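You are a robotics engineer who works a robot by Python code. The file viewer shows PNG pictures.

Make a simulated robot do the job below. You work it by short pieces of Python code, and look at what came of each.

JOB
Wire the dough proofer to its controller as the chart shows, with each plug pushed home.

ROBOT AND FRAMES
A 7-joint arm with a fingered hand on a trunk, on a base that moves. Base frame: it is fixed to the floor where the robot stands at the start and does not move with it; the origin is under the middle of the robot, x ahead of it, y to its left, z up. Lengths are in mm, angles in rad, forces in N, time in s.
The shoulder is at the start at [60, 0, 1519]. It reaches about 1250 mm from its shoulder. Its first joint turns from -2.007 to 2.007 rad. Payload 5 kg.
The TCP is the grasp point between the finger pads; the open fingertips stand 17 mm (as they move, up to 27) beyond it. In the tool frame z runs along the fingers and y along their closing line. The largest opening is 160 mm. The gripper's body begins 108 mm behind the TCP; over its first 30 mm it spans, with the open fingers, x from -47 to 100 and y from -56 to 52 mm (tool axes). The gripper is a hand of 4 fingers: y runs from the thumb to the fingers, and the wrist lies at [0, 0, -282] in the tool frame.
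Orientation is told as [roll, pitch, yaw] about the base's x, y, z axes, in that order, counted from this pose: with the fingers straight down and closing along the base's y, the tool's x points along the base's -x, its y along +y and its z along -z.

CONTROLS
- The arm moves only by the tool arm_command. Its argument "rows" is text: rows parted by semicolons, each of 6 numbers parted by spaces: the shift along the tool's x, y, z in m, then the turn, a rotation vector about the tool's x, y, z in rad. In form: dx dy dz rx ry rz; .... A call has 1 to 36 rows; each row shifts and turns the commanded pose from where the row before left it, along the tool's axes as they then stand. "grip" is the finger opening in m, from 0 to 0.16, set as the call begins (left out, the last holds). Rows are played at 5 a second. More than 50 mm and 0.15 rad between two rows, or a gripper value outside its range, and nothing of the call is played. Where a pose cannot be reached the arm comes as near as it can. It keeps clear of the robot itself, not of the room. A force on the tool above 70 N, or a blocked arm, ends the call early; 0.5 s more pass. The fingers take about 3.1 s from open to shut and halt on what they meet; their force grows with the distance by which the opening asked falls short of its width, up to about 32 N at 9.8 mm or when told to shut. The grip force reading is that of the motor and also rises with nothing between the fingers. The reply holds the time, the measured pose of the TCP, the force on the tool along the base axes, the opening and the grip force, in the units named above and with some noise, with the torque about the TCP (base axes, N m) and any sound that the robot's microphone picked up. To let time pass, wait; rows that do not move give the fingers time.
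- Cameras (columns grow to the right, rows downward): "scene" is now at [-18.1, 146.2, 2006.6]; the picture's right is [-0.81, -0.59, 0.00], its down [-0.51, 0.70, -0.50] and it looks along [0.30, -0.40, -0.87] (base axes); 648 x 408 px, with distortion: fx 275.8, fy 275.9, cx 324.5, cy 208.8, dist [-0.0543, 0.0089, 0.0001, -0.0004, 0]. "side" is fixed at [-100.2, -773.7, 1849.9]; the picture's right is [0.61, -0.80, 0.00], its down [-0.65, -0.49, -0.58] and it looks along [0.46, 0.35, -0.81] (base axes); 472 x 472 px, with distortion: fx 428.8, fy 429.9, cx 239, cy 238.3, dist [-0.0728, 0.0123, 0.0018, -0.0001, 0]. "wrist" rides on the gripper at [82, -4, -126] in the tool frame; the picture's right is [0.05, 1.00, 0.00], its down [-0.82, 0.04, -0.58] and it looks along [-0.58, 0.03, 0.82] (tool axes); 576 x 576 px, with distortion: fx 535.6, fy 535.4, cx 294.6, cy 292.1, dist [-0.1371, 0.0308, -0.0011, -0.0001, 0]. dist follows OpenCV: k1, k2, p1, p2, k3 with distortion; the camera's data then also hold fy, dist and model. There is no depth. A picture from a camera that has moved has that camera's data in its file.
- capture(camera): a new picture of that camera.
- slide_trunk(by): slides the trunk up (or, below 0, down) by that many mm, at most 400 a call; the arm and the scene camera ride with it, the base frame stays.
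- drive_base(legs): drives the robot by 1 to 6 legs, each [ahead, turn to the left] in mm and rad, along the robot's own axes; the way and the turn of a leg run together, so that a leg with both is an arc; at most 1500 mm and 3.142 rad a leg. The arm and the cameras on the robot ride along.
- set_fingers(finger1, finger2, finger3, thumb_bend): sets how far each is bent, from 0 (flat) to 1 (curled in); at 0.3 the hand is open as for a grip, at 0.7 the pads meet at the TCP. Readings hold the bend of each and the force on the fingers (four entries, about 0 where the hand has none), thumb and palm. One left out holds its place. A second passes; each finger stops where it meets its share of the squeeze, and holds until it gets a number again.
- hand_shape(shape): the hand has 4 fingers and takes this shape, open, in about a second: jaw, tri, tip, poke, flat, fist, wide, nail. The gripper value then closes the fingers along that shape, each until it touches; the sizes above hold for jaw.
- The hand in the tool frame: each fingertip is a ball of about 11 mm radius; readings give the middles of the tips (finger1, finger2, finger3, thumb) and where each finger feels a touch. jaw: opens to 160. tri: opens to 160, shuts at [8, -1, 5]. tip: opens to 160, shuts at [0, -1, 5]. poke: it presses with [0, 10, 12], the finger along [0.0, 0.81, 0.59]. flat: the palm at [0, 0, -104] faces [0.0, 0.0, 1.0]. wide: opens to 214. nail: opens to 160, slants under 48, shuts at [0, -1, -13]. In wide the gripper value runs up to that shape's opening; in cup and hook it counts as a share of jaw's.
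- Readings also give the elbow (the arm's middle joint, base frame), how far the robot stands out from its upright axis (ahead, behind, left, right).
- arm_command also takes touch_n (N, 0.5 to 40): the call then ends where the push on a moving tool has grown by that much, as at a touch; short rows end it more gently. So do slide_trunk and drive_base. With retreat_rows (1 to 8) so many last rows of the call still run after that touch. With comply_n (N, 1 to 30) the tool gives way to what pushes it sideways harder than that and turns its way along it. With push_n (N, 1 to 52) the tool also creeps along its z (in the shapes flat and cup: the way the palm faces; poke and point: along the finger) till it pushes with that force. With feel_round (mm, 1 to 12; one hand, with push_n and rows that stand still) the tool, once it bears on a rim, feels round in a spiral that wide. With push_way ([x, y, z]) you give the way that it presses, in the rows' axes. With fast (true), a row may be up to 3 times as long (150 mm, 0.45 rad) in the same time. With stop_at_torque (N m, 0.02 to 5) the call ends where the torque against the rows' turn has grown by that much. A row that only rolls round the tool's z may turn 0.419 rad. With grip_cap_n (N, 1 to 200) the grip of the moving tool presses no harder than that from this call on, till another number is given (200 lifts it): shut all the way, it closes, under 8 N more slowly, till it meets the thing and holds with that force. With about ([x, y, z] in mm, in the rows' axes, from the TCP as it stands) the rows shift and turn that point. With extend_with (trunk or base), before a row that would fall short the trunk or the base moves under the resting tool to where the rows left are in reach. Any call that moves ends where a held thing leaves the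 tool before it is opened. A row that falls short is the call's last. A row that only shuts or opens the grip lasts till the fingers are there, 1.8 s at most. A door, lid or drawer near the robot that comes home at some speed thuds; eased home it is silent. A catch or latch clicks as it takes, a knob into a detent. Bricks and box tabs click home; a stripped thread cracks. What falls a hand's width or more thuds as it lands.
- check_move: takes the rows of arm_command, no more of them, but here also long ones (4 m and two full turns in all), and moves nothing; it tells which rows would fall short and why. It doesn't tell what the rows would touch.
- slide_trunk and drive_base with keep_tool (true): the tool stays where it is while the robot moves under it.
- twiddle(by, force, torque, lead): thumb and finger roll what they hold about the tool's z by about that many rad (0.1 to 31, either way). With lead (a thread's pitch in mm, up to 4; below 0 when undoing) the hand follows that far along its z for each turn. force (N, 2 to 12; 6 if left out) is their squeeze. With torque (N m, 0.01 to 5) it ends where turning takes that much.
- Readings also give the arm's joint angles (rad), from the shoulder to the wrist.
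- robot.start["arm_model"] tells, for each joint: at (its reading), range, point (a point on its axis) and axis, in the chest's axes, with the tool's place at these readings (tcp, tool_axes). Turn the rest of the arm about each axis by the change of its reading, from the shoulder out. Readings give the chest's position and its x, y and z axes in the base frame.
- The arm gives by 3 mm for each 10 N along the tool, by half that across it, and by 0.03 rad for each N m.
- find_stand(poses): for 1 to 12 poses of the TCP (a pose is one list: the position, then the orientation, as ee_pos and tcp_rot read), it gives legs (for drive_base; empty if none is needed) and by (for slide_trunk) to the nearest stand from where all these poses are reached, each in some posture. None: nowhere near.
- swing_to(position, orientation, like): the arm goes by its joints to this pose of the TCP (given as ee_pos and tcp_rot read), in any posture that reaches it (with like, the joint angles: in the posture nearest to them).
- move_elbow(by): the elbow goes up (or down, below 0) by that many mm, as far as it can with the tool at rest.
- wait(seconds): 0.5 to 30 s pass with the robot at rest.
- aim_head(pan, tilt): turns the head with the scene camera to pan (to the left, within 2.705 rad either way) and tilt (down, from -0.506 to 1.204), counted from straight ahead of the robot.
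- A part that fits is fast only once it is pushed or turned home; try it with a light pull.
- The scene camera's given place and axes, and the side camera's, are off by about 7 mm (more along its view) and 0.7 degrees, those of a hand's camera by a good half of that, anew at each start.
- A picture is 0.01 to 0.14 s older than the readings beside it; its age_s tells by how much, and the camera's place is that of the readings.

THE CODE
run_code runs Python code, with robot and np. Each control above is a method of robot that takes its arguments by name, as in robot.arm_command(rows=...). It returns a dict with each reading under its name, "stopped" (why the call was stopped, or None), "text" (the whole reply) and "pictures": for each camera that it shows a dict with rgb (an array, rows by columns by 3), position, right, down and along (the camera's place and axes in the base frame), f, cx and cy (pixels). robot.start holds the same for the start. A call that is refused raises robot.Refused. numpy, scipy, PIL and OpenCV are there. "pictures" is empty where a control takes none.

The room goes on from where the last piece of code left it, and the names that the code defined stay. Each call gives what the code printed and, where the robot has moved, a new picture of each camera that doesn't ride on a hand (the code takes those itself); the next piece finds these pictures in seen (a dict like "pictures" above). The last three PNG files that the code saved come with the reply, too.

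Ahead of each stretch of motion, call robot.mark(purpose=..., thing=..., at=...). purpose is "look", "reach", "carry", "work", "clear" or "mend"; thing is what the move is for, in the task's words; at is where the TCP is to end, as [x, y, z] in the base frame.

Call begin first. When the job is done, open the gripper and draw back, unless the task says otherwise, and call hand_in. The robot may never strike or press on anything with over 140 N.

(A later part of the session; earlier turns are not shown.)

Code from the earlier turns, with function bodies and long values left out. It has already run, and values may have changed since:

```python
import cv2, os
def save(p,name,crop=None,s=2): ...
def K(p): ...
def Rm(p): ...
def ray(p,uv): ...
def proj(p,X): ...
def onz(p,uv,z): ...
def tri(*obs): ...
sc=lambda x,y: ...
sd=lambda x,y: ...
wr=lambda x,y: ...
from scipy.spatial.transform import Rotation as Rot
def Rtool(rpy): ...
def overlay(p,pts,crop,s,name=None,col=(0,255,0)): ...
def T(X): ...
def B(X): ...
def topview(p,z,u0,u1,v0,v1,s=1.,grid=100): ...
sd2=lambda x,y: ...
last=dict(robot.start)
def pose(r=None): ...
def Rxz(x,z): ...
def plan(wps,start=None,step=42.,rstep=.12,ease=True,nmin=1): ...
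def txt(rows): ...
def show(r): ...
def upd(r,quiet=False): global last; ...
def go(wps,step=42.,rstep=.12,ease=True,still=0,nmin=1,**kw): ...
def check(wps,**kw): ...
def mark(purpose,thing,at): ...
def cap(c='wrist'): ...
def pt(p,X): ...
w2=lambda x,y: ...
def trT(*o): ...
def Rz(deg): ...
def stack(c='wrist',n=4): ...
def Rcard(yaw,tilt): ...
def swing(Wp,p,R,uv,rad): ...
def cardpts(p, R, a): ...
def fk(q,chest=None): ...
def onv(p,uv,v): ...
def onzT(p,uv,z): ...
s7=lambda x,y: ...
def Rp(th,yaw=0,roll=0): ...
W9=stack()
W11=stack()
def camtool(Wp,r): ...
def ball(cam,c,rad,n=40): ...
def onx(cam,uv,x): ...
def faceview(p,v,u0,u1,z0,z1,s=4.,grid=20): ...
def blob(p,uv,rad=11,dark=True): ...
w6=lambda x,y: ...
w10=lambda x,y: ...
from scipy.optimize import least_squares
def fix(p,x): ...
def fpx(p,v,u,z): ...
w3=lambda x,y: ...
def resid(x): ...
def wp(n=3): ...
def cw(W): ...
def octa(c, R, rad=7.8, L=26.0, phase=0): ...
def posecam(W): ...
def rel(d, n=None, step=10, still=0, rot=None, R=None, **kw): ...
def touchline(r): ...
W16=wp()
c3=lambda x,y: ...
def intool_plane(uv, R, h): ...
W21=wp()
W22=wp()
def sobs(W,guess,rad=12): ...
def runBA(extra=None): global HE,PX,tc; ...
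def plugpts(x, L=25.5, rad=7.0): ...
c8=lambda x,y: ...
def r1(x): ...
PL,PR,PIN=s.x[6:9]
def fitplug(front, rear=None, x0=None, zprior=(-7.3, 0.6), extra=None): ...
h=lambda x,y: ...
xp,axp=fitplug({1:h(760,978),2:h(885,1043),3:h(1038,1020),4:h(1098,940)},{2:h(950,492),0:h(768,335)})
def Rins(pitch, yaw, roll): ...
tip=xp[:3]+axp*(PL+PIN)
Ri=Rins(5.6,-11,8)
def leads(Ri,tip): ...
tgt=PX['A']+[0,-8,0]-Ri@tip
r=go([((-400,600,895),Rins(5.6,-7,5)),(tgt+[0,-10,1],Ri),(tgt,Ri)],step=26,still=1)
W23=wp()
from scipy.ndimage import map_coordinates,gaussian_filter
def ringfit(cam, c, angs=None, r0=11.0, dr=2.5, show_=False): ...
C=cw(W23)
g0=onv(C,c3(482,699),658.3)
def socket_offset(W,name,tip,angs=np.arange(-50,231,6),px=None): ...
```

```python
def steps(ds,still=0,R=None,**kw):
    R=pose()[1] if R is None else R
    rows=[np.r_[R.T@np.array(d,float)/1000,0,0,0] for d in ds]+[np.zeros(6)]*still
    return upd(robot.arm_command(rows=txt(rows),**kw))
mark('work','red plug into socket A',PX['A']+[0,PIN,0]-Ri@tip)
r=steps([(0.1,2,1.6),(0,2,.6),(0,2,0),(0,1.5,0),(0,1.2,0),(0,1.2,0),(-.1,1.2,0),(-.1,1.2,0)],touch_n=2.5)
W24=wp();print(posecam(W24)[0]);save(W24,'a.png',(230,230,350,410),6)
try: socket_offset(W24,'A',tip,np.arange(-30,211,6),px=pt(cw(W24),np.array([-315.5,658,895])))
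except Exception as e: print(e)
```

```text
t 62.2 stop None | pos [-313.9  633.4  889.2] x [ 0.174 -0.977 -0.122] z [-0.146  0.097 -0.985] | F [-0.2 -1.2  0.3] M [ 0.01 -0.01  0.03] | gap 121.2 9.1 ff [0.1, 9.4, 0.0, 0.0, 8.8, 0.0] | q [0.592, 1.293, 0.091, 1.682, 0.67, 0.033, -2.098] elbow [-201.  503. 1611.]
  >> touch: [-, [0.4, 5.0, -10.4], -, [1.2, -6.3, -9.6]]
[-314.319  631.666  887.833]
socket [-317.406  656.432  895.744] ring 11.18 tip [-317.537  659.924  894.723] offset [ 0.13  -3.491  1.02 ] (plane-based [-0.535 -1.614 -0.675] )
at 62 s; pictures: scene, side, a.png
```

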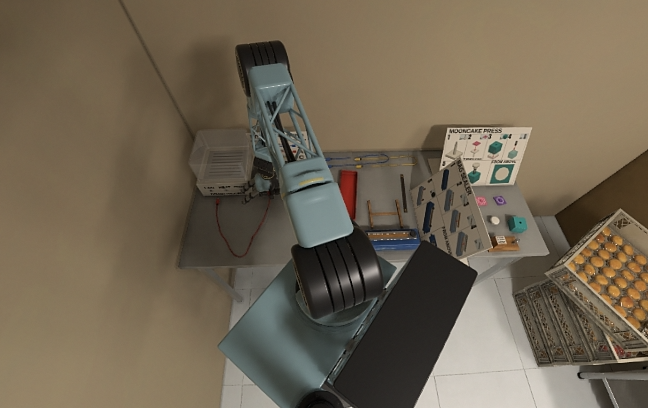

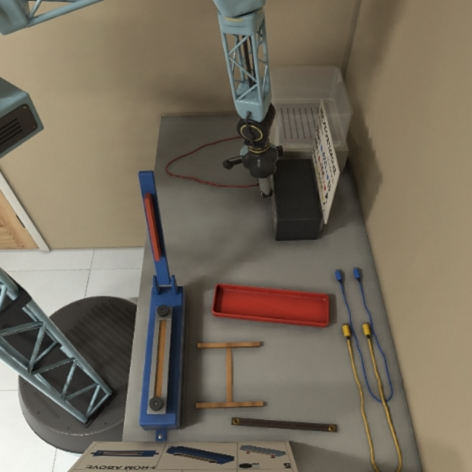

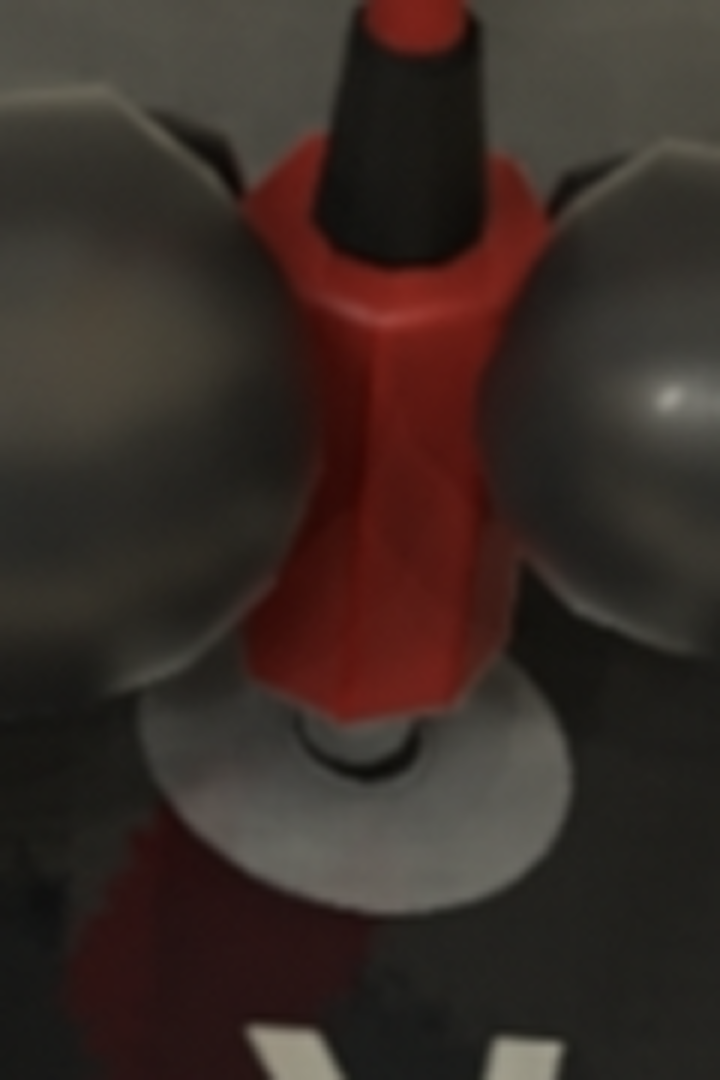

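```python
r=steps([(-.6,1,0),(-1,.8,0),(-1,.8,0),(-1,.8,0)],touch_n=6,still=2)
W25=wp();print(posecam(W25)[0]);save(W25,'a.png',(230,230,350,410),6)
```

```text
t 63.6 stop None | pos [-316.4  634.8  889. ] x [ 0.17  -0.978 -0.122] z [-0.145  0.097 -0.985] | F [ 3.6 -5.2 -0.1] M [ 0.03  0.02 -0.06] | gap 121.0 10.3 ff [0.0, 9.3, 0.1, 0.1, 12.2, 0.0] | q [0.583, 1.295, 0.084, 1.676, 0.672, 0.04, -2.091] elbow [-203.  505. 1610.]
  >> touch: [-, [1.0, 4.7, -9.9], -, [-2.2, -8.3, -8.2]]
[-315.138  635.407  888.574]
at 64 s; pictures: scene, side, a.png
```

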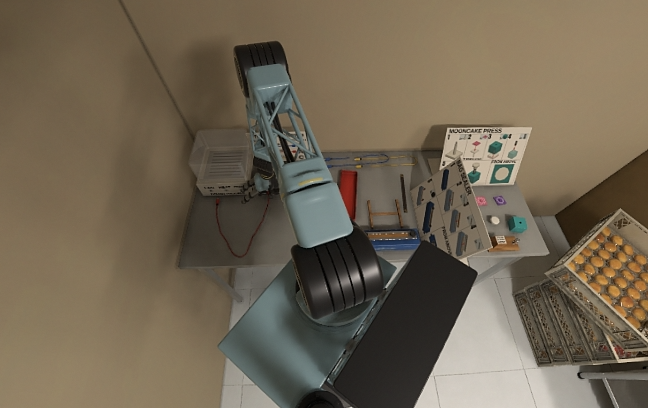

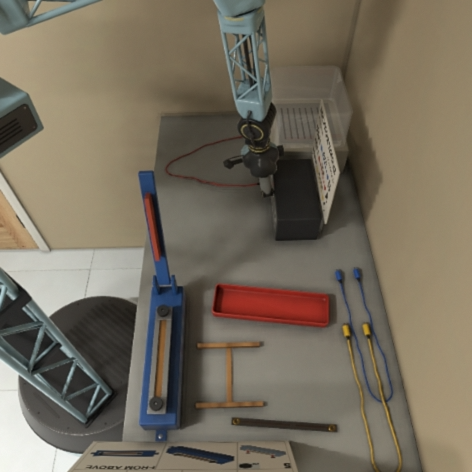

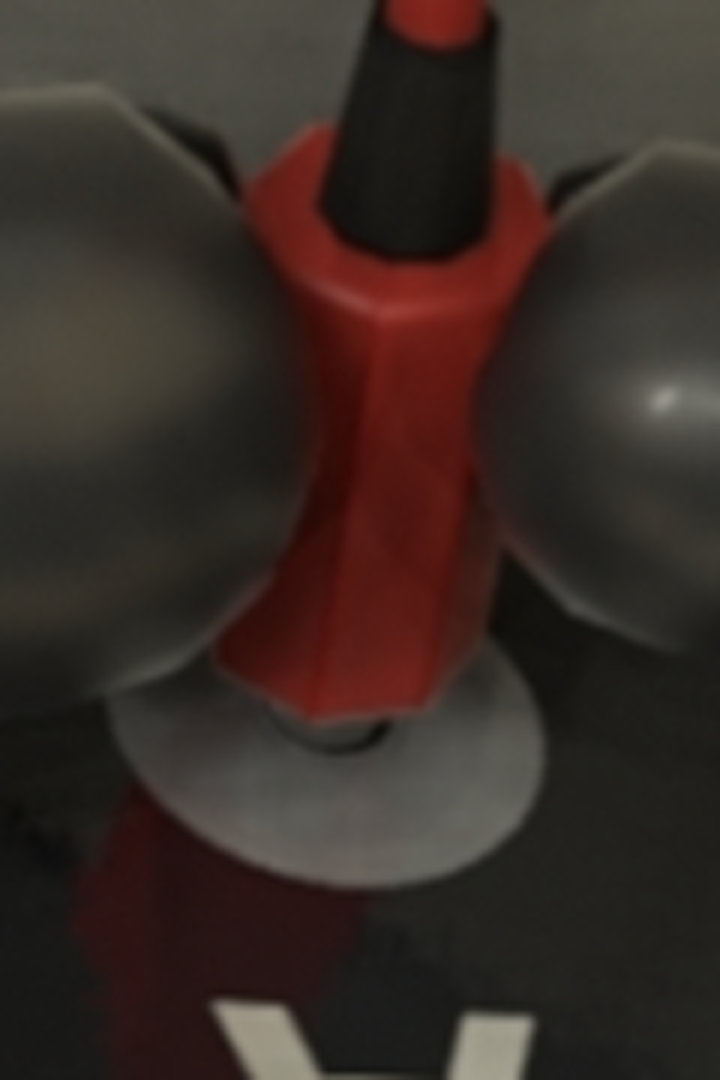

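```python
r=steps([(-.3,1,0)]*2+[(0,1,0)]*3,touch_n=9,still=2)
W26=wp();print(posecam(W26)[0]);save(W26,'a.png',(230,230,350,410),6);print(r['text'][-400:])
```

```text
t 65.3 stop None | pos [-317.3  637.3  888.4] x [ 0.17  -0.978 -0.122] z [-0.145  0.097 -0.985] | F [ 2.5 -8.8 -0.4] M [ 0.05  0.03 -0.08] | gap 121.1 11.4 ff [0.0, 9.2, 0.0, 0.0, 13.0, 0.0] | q [0.578, 1.297, 0.077, 1.665, 0.672, 0.051, -2.087] elbow [-203.  505. 1610.]
  >> touch: [-, [0.5, 5.5, -9.9], -, [-3.5, -8.2, -6.6]]
[-316.645  637.39   888.774]
, 1.665, 0.672, 0.051, -2.087]
elbow: [473.8, -266.9, 1610.4]
joints allow a turn about the tool's z of: [5.76, -2.793]
trunk travel left (down, up): [-872.0, 118.0]
robot x, y, heading: [1.3, 1.9, -0.003]
stands out: [760.0, 310.0, 350.0, 375.0]
chest position: [-0.9, -0.1, 1517.6]
chest axes: [[1.0, 0.0002, 0.0003], [-0.0002, 1.0, -0.0002], [-0.0003, 0.0002, 1.0]]
head pan, tilt: [-0.941, 1.045]
at 65 s; pictures: scene, side, a.png
```

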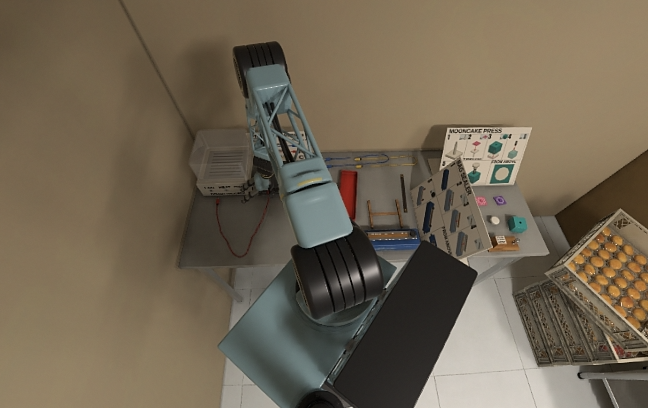

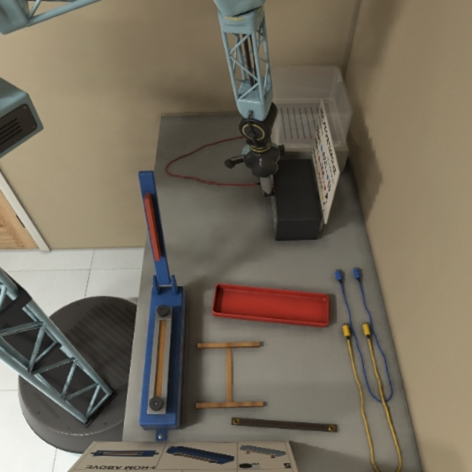

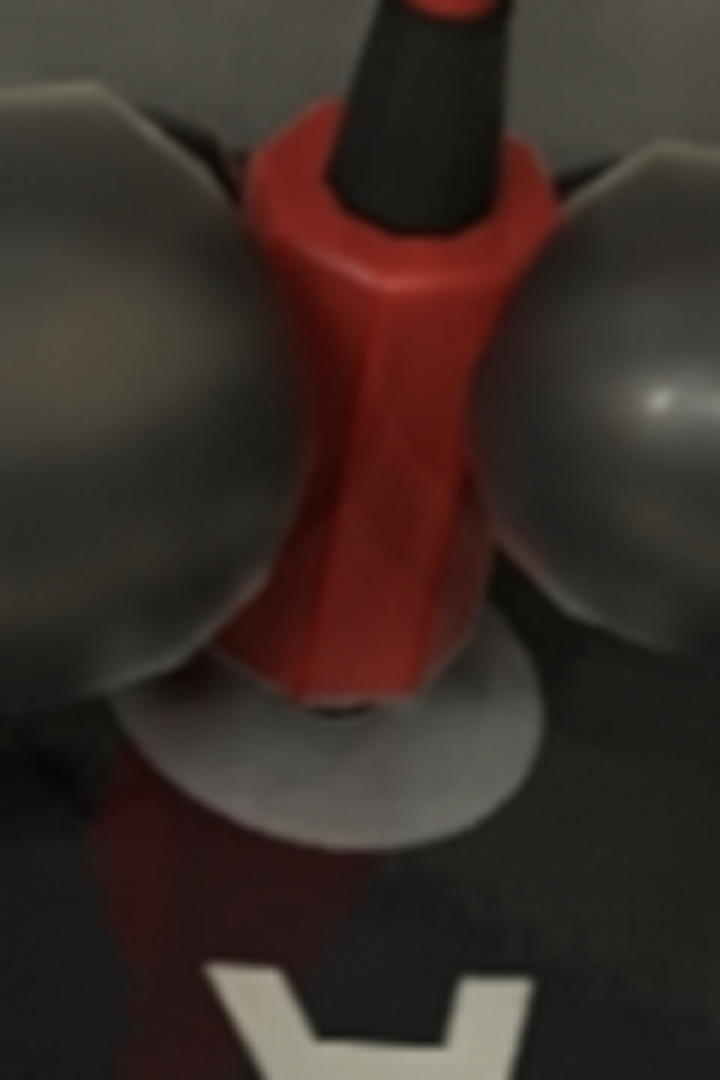

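```python
r=steps([(0,-1,0)],still=4,grip_cap_n=28);print(r['fingertips'])
W27=wp();print(posecam(W27)[0]);save(W27,'a.png',(230,230,350,410),6)
```

```text
t 66.4 stop None | pos [-317.2  637.3  888.7] x [ 0.17  -0.978 -0.122] z [-0.144  0.098 -0.985] | F [ 1.7 -7.  -0.8] M [ 0.03  0.04 -0.08] | gap 130.9 10.8 ff [0.0, 9.2, 0.0, 0.0, 11.9, 0.0] | q [0.578, 1.297, 0.077, 1.667, 0.672, 0.049, -2.086] elbow [-203.  505. 1610.]
  >> touch: [-, [0.6, 5.1, -9.3], -, [-3.3, -7.8, -7.1]]
[[29.9, 126.0, -15.5], [0.4, 12.0, -12.2], [-30.2, 125.4, -15.2], [-0.2, -16.5, -14.2]]
[-316.551  637.392  889.12 ]
at 66 s; pictures: scene, side, a.png
```

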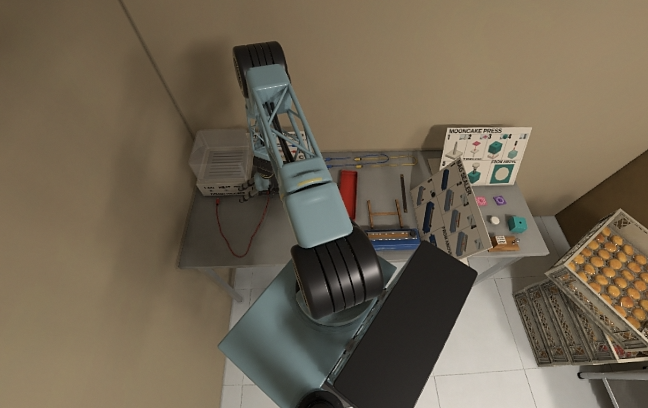

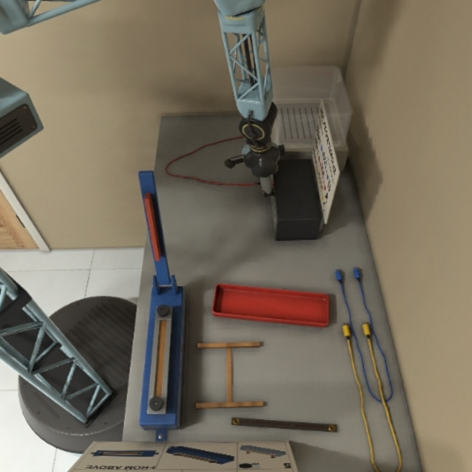

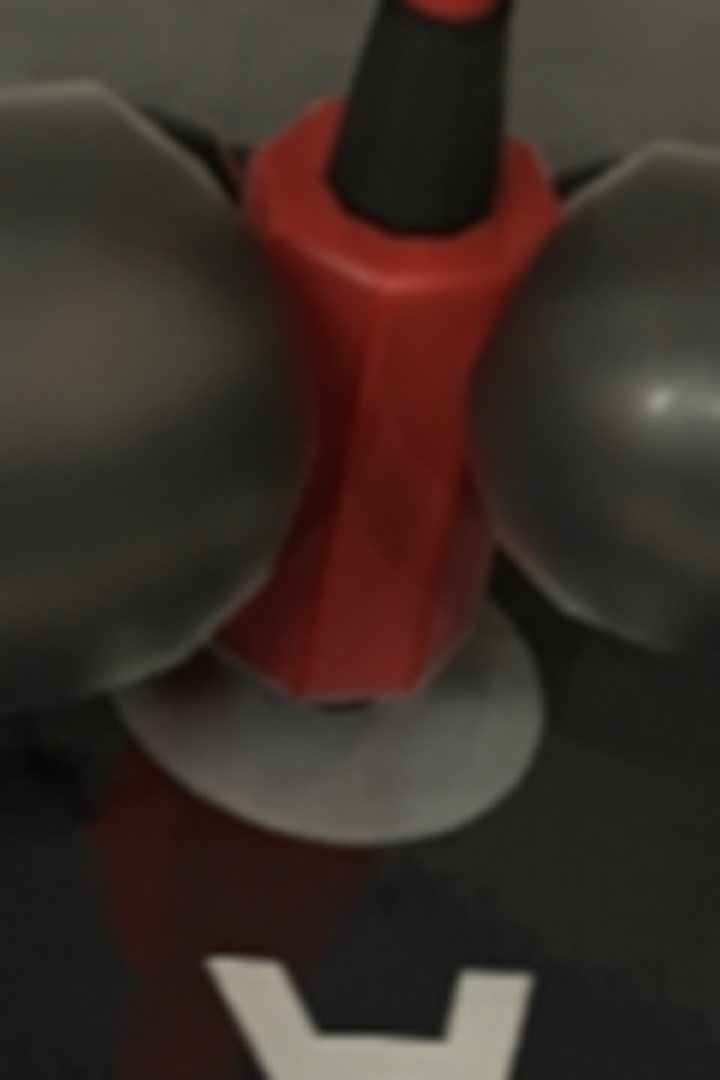

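```python
r=steps([(0,-1.5,0)],still=4,grip=0.0,grip_cap_n=26);print(r['fingertips'])
W28=wp();print(posecam(W28)[0]);save(W28,'a.png',(230,230,350,410),6)
```

```text
t 67.9 stop None | pos [-317.4  637.2  889.1] x [ 0.171 -0.978 -0.121] z [-0.142  0.097 -0.985] | F [ 2.  -4.3 -0.2] M [-0.01 -0.   -0.12] | gap 4.6 25.8 ff [0.0, 20.2, 0.0, 0.1, 24.0, 0.0] | q [0.578, 1.295, 0.077, 1.669, 0.672, 0.049, -2.086] elbow [-203.  505. 1612.]
  >> touch: [-, [-0.7, 5.1, -6.9], -, [-3.3, -8.1, -6.3]]
[[30.8, 98.9, 2.7], [0.4, 12.0, -12.2], [-30.4, 100.7, 1.9], [-0.3, -15.9, -14.6]]
[-314.416  639.158  887.651]
at 68 s; pictures: scene, side, a.png
```

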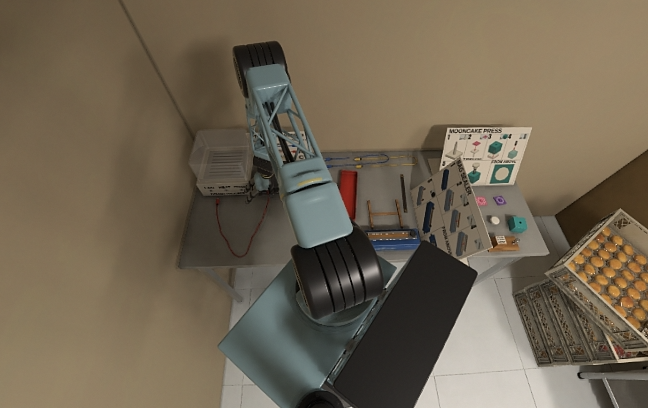

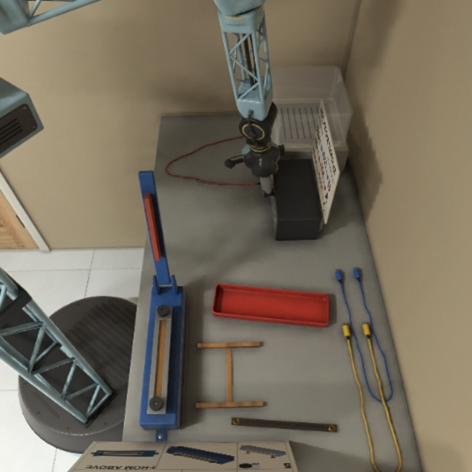

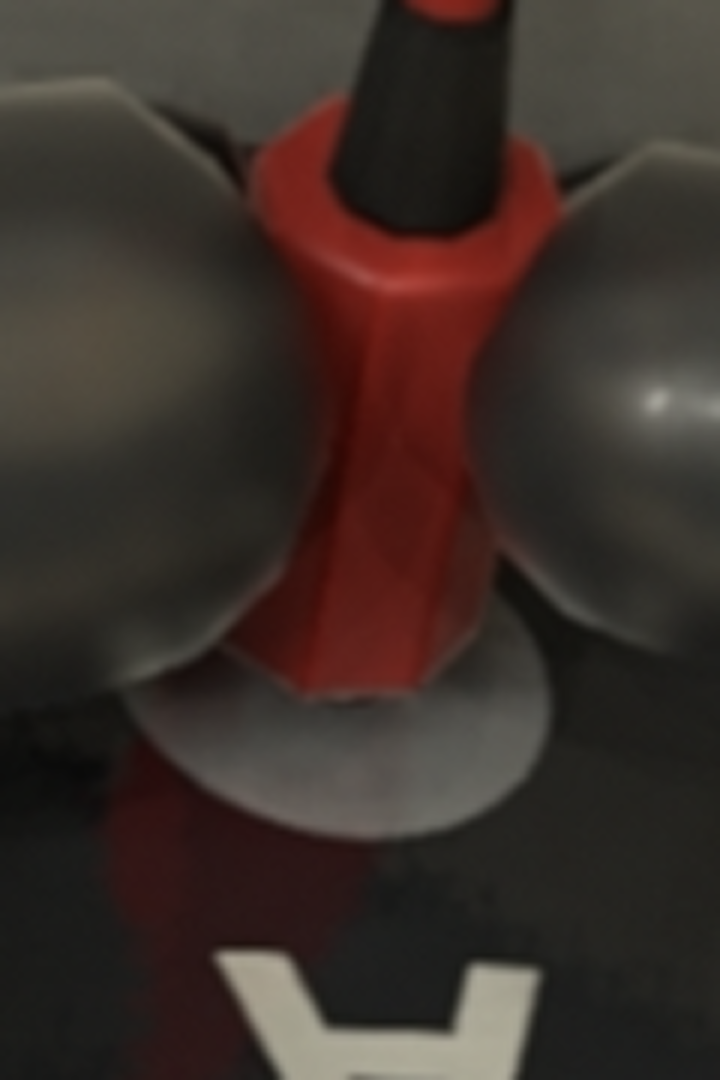

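```python
r=upd(robot.set_fingers(finger1=0.0,finger3=0.0));print(r['fingertips'])
r=steps([(-.2,1.2,0)]*3+[(0,1,0)]*3,touch_n=14,still=2);print(r['fingertips'])
W29=wp();print(posecam(W29)[0]);save(W29,'a.png',(230,230,350,410),6)
```

```text
t 68.8 stop None | pos [-317.4  637.2  889.1] x [ 0.171 -0.978 -0.121] z [-0.142  0.097 -0.985] | F [ 3.  -4.7 -1.6] M [-0.03  0.05 -0.09] | gap 123.9 21.9 ff [0.0, 20.2, 0.0, 0.1, 24.2, 0.0] | q [0.578, 1.295, 0.077, 1.669, 0.672, 0.049, -2.086] elbow [-203.  505. 1612.]
  >> touch: [-, [0.1, 5.0, -6.7], -, [-3.1, -8.3, -6.5]]
[[30.1, 118.4, -9.6], [0.4, 12.0, -12.2], [-29.7, 125.1, -15.5], [-0.3, -15.9, -14.6]]
t 70.6 stop None | pos [-317.3  639.2  888.6] x [ 0.171 -0.978 -0.119] z [-0.142  0.095 -0.985] | F [  3.5 -14.7  -0.7] M [ 0.09  0.02 -0.13] | gap 123.9 23.5 ff [0.0, 22.4, 0.0, 0.1, 24.7, 0.0] | q [0.576, 1.299, 0.072, 1.66, 0.67, 0.058, -2.08] elbow [-206.  502. 1609.]
  >> touch: [-, [-0.1, 5.0, -7.5], -, [-2.9, -9.1, -6.1]]
[[30.1, 118.4, -9.6], [0.4, 12.0, -12.2], [-29.7, 125.1, -15.5], [-0.3, -15.9, -14.6]]
[-316.4    637.962  887.508]
at 71 s; pictures: scene, side, a.png
```

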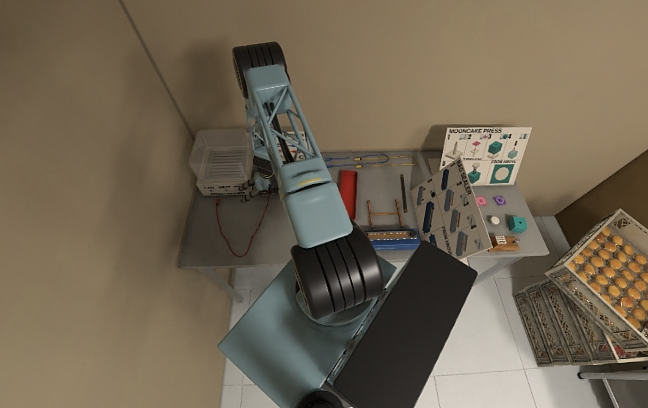

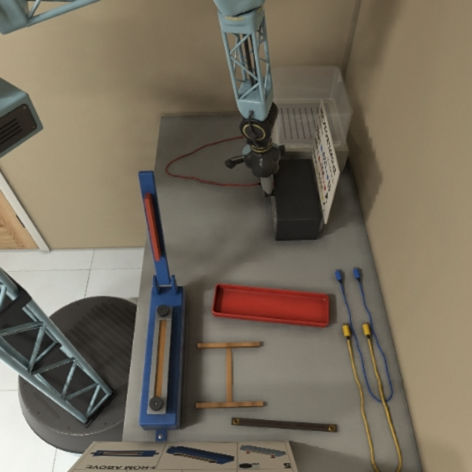

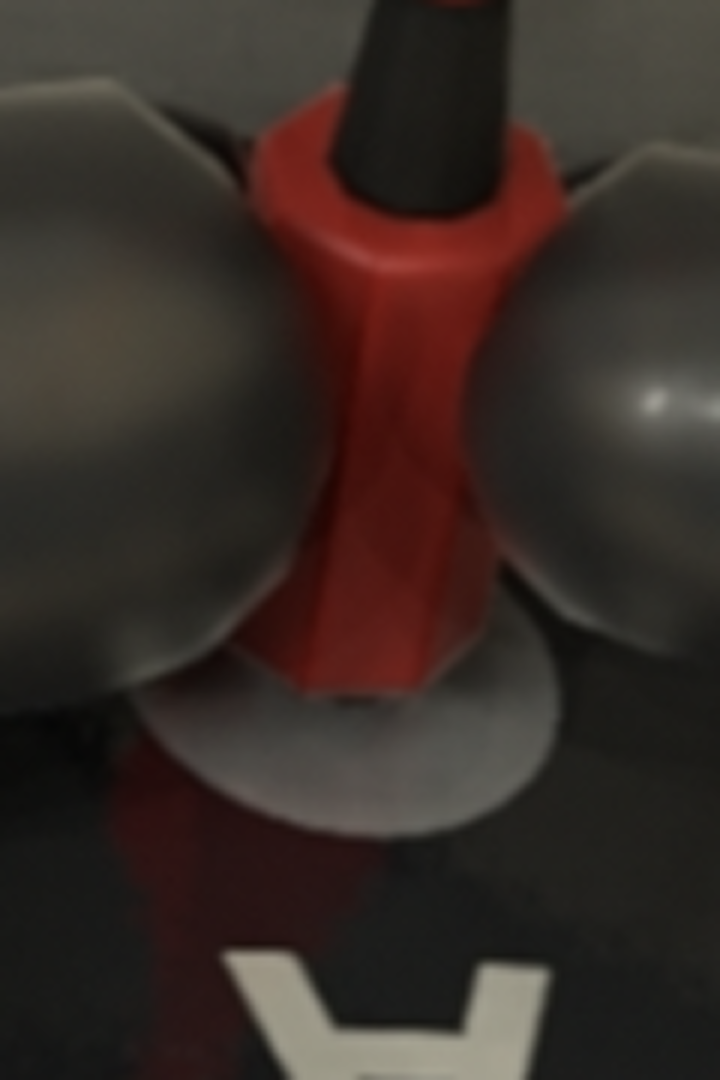

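```python
c6=lambda x,y:(230+(x+.5)/6-.5,230+(y+.5)/6-.5)
print(last['text'])
def state(W,front,rear,name='A',angs=np.arange(-10,191,5),zp=(-6.8,1.)):
    x,ax=fitplug({k:c6(*q) for k,q in front.items()},{k:c6(*q) for k,q in rear.items()},zprior=zp)
    p,R=posecam(W);a=R@ax
    print('axis: yaw right %.1f  pitch up %.1f'%(np.degrees(a[0]),np.degrees(a[2])))
    socket_offset(W,name,x[:3]+ax*PL,angs)
    return x,ax
state(W24,{1:(250,672),2:(343,723),3:(458,707),4:(510,645)},{2:(384,326),0:(245,213)})
state(W25,{1:(218,665),2:(315,720),3:(428,708),4:(487,640)},{2:(384,318),0:(245,200)})
state(W29,{2:(305,693),3:(418,690),4:(487,630)},{2:(386,270),0:(252,160)})
im=np.clip(W29['rgb'].astype(float)*1.8,0,255).astype(np.uint8);save(im,'a.png',(240,230,340,380),8)
```

```text
time: 70.6
ee_pos: [647.3, -300.5, 888.6]
tcp_rot: [0.124, -0.119, -0.722]
ft_force: [-11.9, 9.3, -0.7]
mean force: [-12.87, 9.15, -0.9]
ft_torque: [-0.06, -0.07, -0.13]
finger_gap: 123.9
finger_force: 23.5
shape: fingers
bend: [0.05, 0.74, 0.01, 0.86]
finger forces: [0.0, 22.4, 0.0, 0.1, 24.7, 0.0]
fingertips: [[30.1, 118.4, -9.6], [0.4, 12.0, -12.2], [-29.7, 125.1, -15.5], [-0.3, -15.9, -14.6]]
touch: [-, [-0.1, 5.0, -7.5], -, [-2.9, -9.1, -6.1]]
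joint angles: [0.576, 1.299, 0.072, 1.66, 0.67, 0.058, -2.08]
elbow: [475.0, -262.8, 1609.2]
joints allow a turn about the tool's z of: [5.585, -2.793]
trunk travel left (down, up): [-872.0, 118.0]
robot x, y, heading: [1.3, 1.9, -0.003]
stands out: [765.0, 310.0, 350.0, 376.0]
chest position: [-0.1, 1.5, 1518.6]
chest axes: [[1.0, 0.0002, 0.0005], [-0.0002, 1.0, -0.0004], [-0.0005, 0.0004, 1.0]]
head pan, tilt: [-0.941, 1.045]
rear [ 4.981  0.038 -5.758] pitch/yaw/roll [ 8.103 -0.871  8.47 ] tip [-28.929  -0.483  -0.93 ] cost 10.9 sd [0.638 0.128 0.902 0.011 0.006 0.015]
axis: yaw right -10.3  pitch up -1.2
socket [-317.338  656.249  895.887] ring 11.198 tip [-317.207  651.361  892.359] offset [-0.131  4.888  3.528] (plane-based [-0.861  6.948  1.667] )
rear [ 6.117 -0.056 -6.928] pitch/yaw/roll [ 8.204 -3.855  7.744] tip [-27.71   -2.359  -2.051] cost 8.6 sd [0.634 0.125 0.903 0.011 0.006 0.015]
axis: yaw right -7.1  pitch up -1.7
socket [-316.06   658.01   896.773] ring 11.029 tip [-316.2    654.097  893.897] offset [0.14  3.913 2.876] (plane-based [0.039 4.212 2.602] )
rear [ 7.305  0.178 -5.764] pitch/yaw/roll [ 5.532 -4.637 10.6  ] tip [-26.679  -2.591  -2.473] cost 15.3 sd [0.642 0.132 0.933 0.012 0.006 0.019]
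axis: yaw right -6.0  pitch up 0.6
socket [-316.981  656.765  895.817] ring 11.156 tip [-317.157  655.645  892.635] offset [0.176 1.12  3.183] (plane-based [-0.362  2.664  1.709] )
at 71 s; pictures: a.png
```

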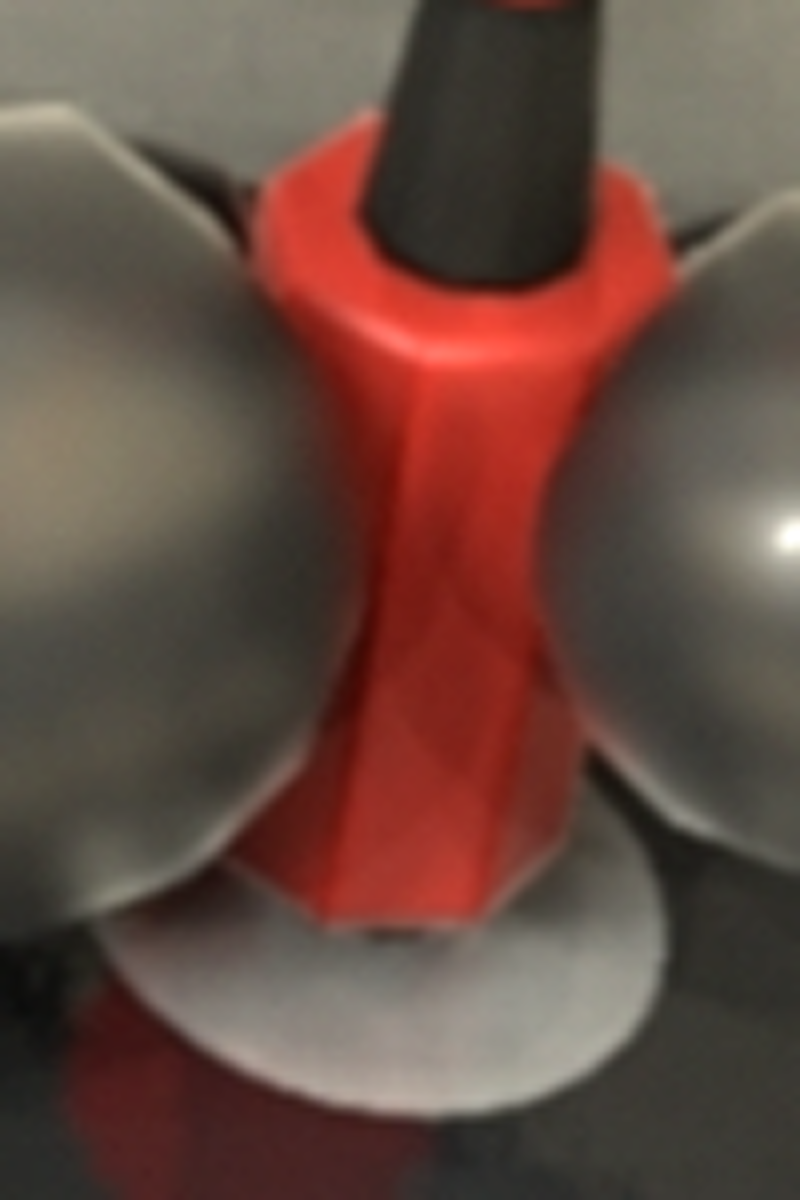

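```python
mark('mend','red plug in socket A: straighten it',(-313,640,890))
xq=np.array([7.3,0.1,-6.5,np.radians(5.5),np.radians(-4.0),0]);axq=plugpts(xq)[2];mouth=xq[:3]+axq*(PL+3.5)
def pivot_rows(Rs,m,shifts=None):
    rows=[]
    for k in range(1,len(Rs)):
        dR=Rs[k-1].T@Rs[k];t=m-dR@m
        if shifts is not None: t=t+Rs[k-1].T@np.array(shifts[k-1],float)
        rows.append(np.r_[t/1000,Rot.from_matrix(dR).as_rotvec()])
    return rows
seq=[(5.6,-11,8)]*3+[(5.6,-11+2.5*k/9,8+24*k/9) for k in range(1,10)]+[(5.6,-8.5+4.5*k/4,32) for k in range(1,5)]
Rs=[Rins(*s_) for s_ in seq];sh=[(.4,-2.5,0),(.4,-2.5,0)]+[(0,0,0)]*(len(Rs)-3)
rows=pivot_rows(Rs,mouth,sh)+[np.zeros(6)]*2
print(robot.check_move(rows=txt(rows))['text'])
r=upd(robot.arm_command(rows=txt(rows),touch_n=20));print(r['text'][:260])
W30=wp();print(posecam(W30)[0]);save(W30,'a.png',(230,230,350,410),6)
```

```text
every row is in reach
fingertips at the last pose, as now bent (base frame): [[703.0, -208.0, 958.0], [654.0, -294.0, 907.0], [742.0, -252.0, 973.0], [636.0, -311.0, 894.0]]
t 74.2 stop None | pos [-322.1  639.   890. ] x [ 0.001 -0.993 -0.121] z [-0.526  0.102 -0.844] | F [ 1.7 -4.9 -0.6] M [ 0.02 -0.02 -0.07] | gap 123.7 24.0 ff [0.0, 23.3, 0.0, 0.0, 24.8, 0.1] | q [1.164, 1.501, 0.574, 1.686, 0.433, -0.016, -2.258] elbow [  66.  526. 1514.]
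  >> touch: [-, [-0.2, 4.8, -5.6], -, [-3.2, -7.7, -6.6]]
time: 74.2
ee_pos: [650.9, -297.3, 890.0]
tcp_rot: [0.554, -0.121, -0.894]
ft_force: [-4.4, 2.7, -0.6]
mean force: [-4.08, 1.9, -1.58]
ft_torque: [-0.03, 0.0, -0.07]
finger_gap: 123.7
finger_force: 24.0
shape: fingers
bend: [0.05, 0.74, 0.01, 0.86]
finger forc
[-321.85   639.848  890.033]
at 74 s; pictures: scene, side, a.png
```

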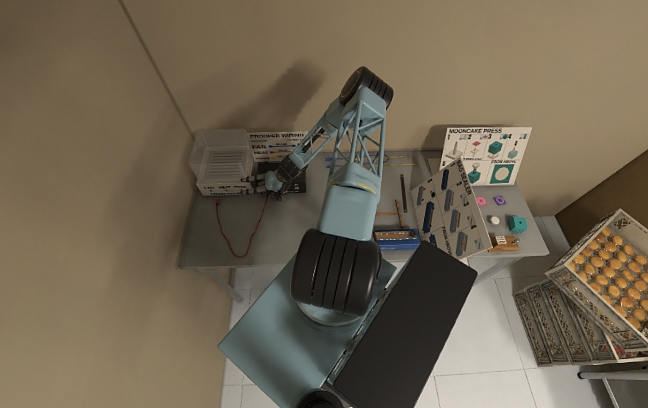

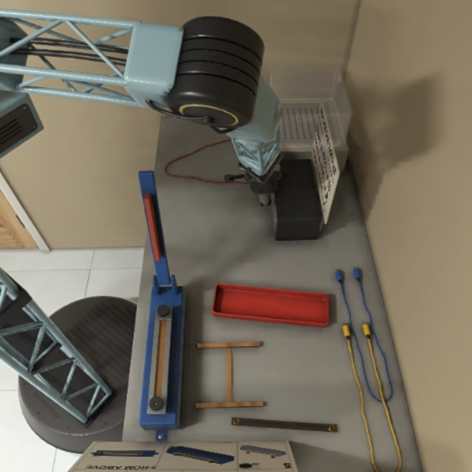

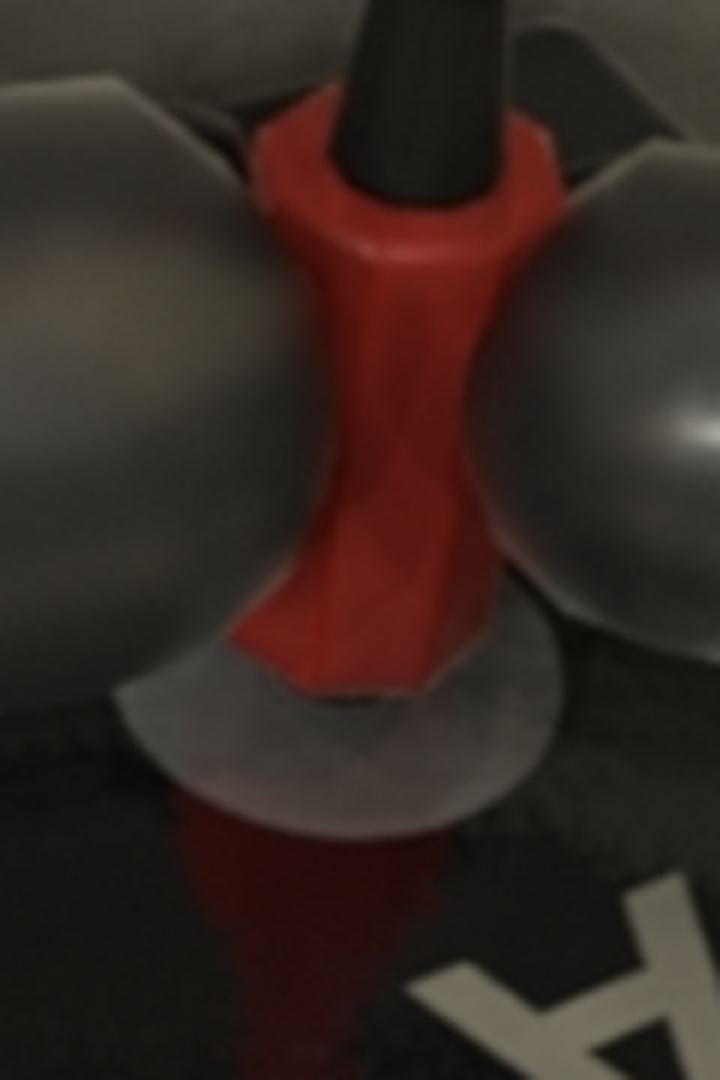

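```python
mark('work','red plug home in socket A',(-322,643,890))
r=steps([(.15,1.5,-.1)]*4+[(0,1.2,0)]*4,touch_n=18,still=2);print(r['text'][:160])
W31=wp();print(posecam(W31)[0]);save(W31,'a.png',(230,230,350,410),6)
```

```text
t 76.4 stop None | pos [-319.9  644.5  890.4] x [ 0.003 -0.993 -0.121] z [-0.528  0.101 -0.843] | F [  5.8 -16.9  -1.8] M [ 0.05  0.03 -0.04] | gap 122.3 19.1 ff [0.0, 15.0, 1.0, 0.0, 21.4, 0.1] | q [1.157, 1.499, 0.565, 1.665, 0.431, 0.007, -2.251] elbow [  61.  529. 1515.]
  >> touch: [-, [2.2, 6.6, -6.9], [-39.8, 128.0, -23.2], [-3.4, -6.1, -4.3]]
  >> heard: snap
time: 76.4
ee_pos: [652.6, -303.0, 890.4]
tcp_rot: [0.556, -0.121, -0.892]
ft_force: [-15.1, 9.6, -1.8]
mean force: [-14.73, 9.73, -2.44]
ft_torque: [-0.02, -0.
[-319.395  643.695  889.023]
at 76 s; pictures: scene, side, a.png
```

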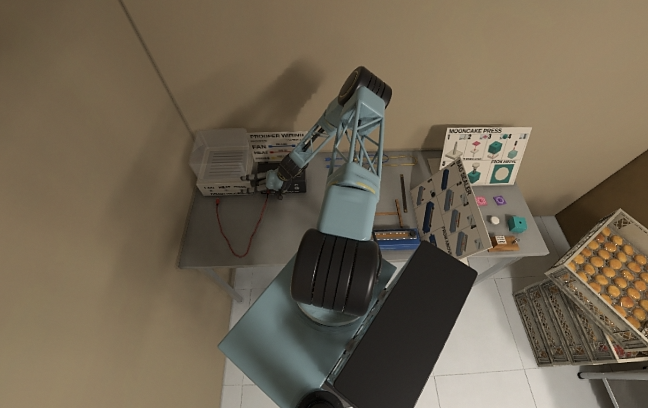

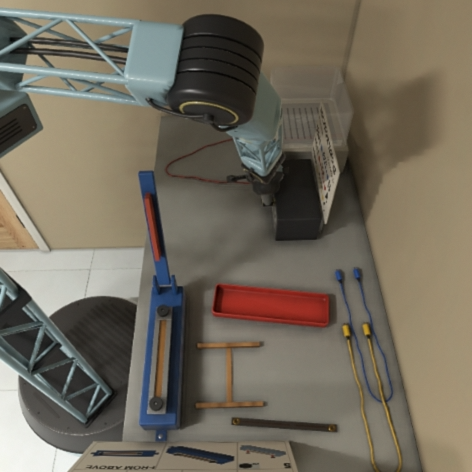

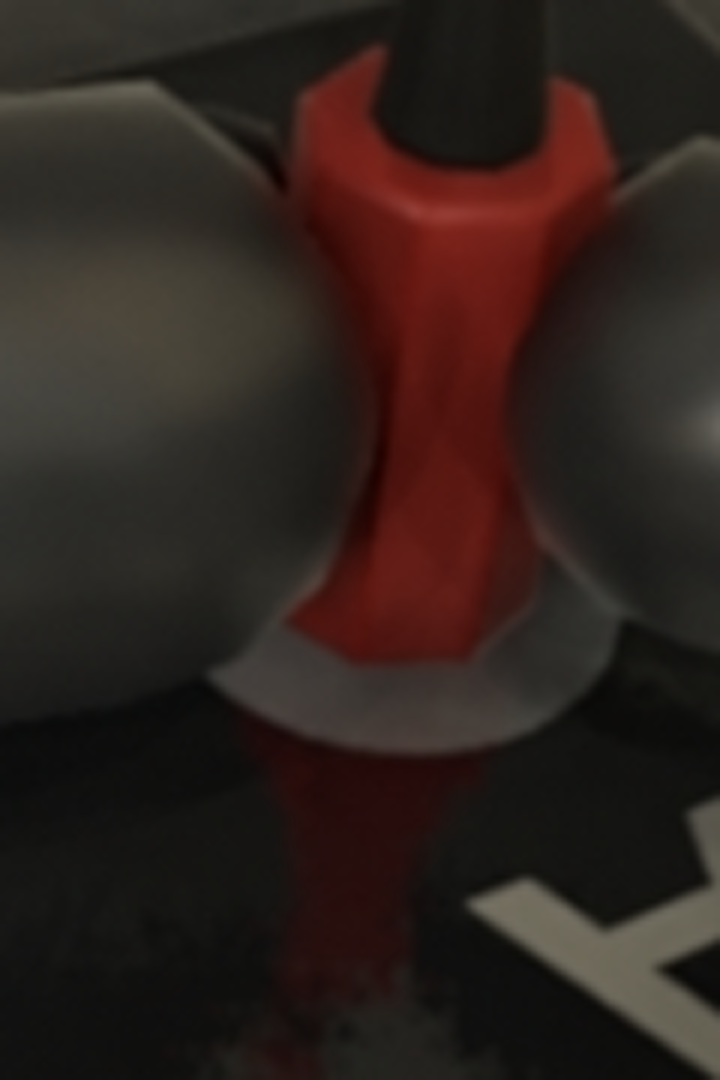

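```python
def mf(r):
    for l in r['text'].split('\n'):
        if l.startswith('mean force'): return T(eval(l.split(':')[1])).round(1)
r=steps([(.4,-2.2,-.1)]*4,still=3);print('mean',mf(r))
W32=wp();print(posecam(W32)[0]);save(W32,'a.png',(230,230,350,410),6)
```

```text
t 77.9 stop None | pos [-318.8  644.9  889.1] x [ 0.001 -0.993 -0.122] z [-0.526  0.103 -0.844] | F [ 3.   1.4 -3.1] M [-0.06 -0.01 -0.01] | gap 121.9 17.9 ff [0.1, 14.7, 0.5, 0.1, 19.7, 0.0] | q [1.162, 1.499, 0.569, 1.674, 0.426, -0.003, -2.25] elbow [  62.  527. 1516.]
  >> touch: [-, [1.5, 7.4, -6.5], [-40.2, 129.9, -19.9], [-4.2, -4.8, -4.3]]
mean [ 2.4  0.4 -3.4]
[-318.609  644.708  888.729]
at 78 s; pictures: scene, side, a.png
```

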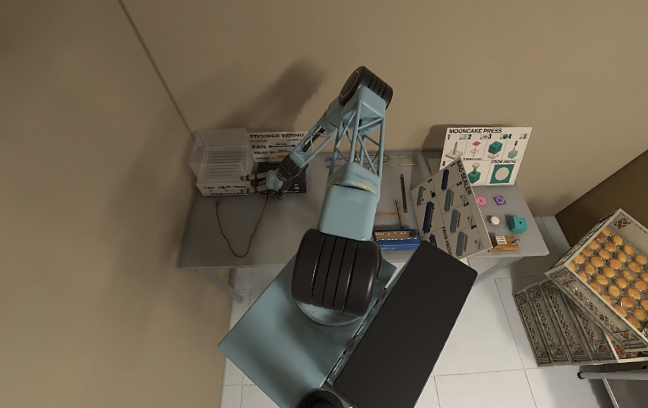

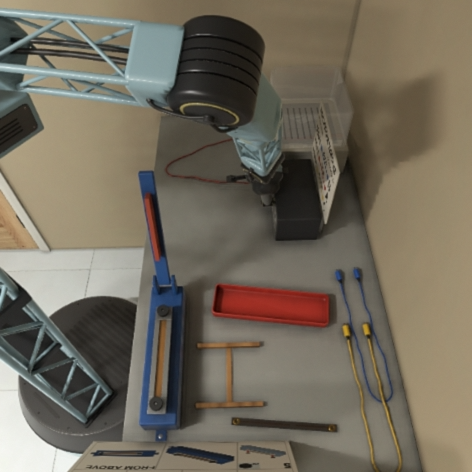

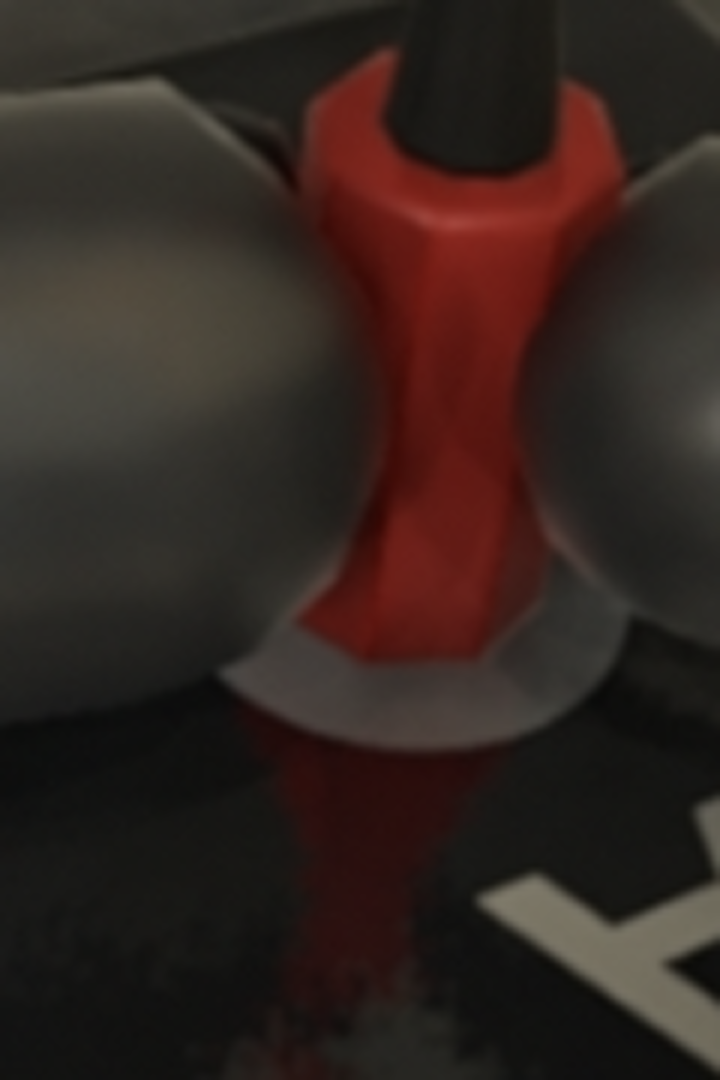

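```python
r=steps([(.3,-1.1,-.4)]*2,still=3);print('mean',mf(r))
W33=wp();print(posecam(W33)[0]);save(W33,'a.png',(230,230,350,410),6)
```

```text
t 79.0 stop None | pos [-318.6  644.4  888.7] x [-0.001 -0.992 -0.124] z [-0.526  0.106 -0.844] | F [ 1.9  6.4 -1.3] M [-0.06  0.   -0.01] | gap 121.5 16.2 ff [0.1, 15.6, 0.2, 0.0, 17.5, 0.0] | q [1.164, 1.501, 0.571, 1.676, 0.424, -0.009, -2.25] elbow [  64.  528. 1518.]
  >> touch: [-, [0.3, 7.4, -6.5], -, [-5.8, -5.2, -4.1]]
mean [ 1.9  6.1 -1.2]
[-317.526  644.221  888.09 ]
at 79 s; pictures: scene, side, a.png
```

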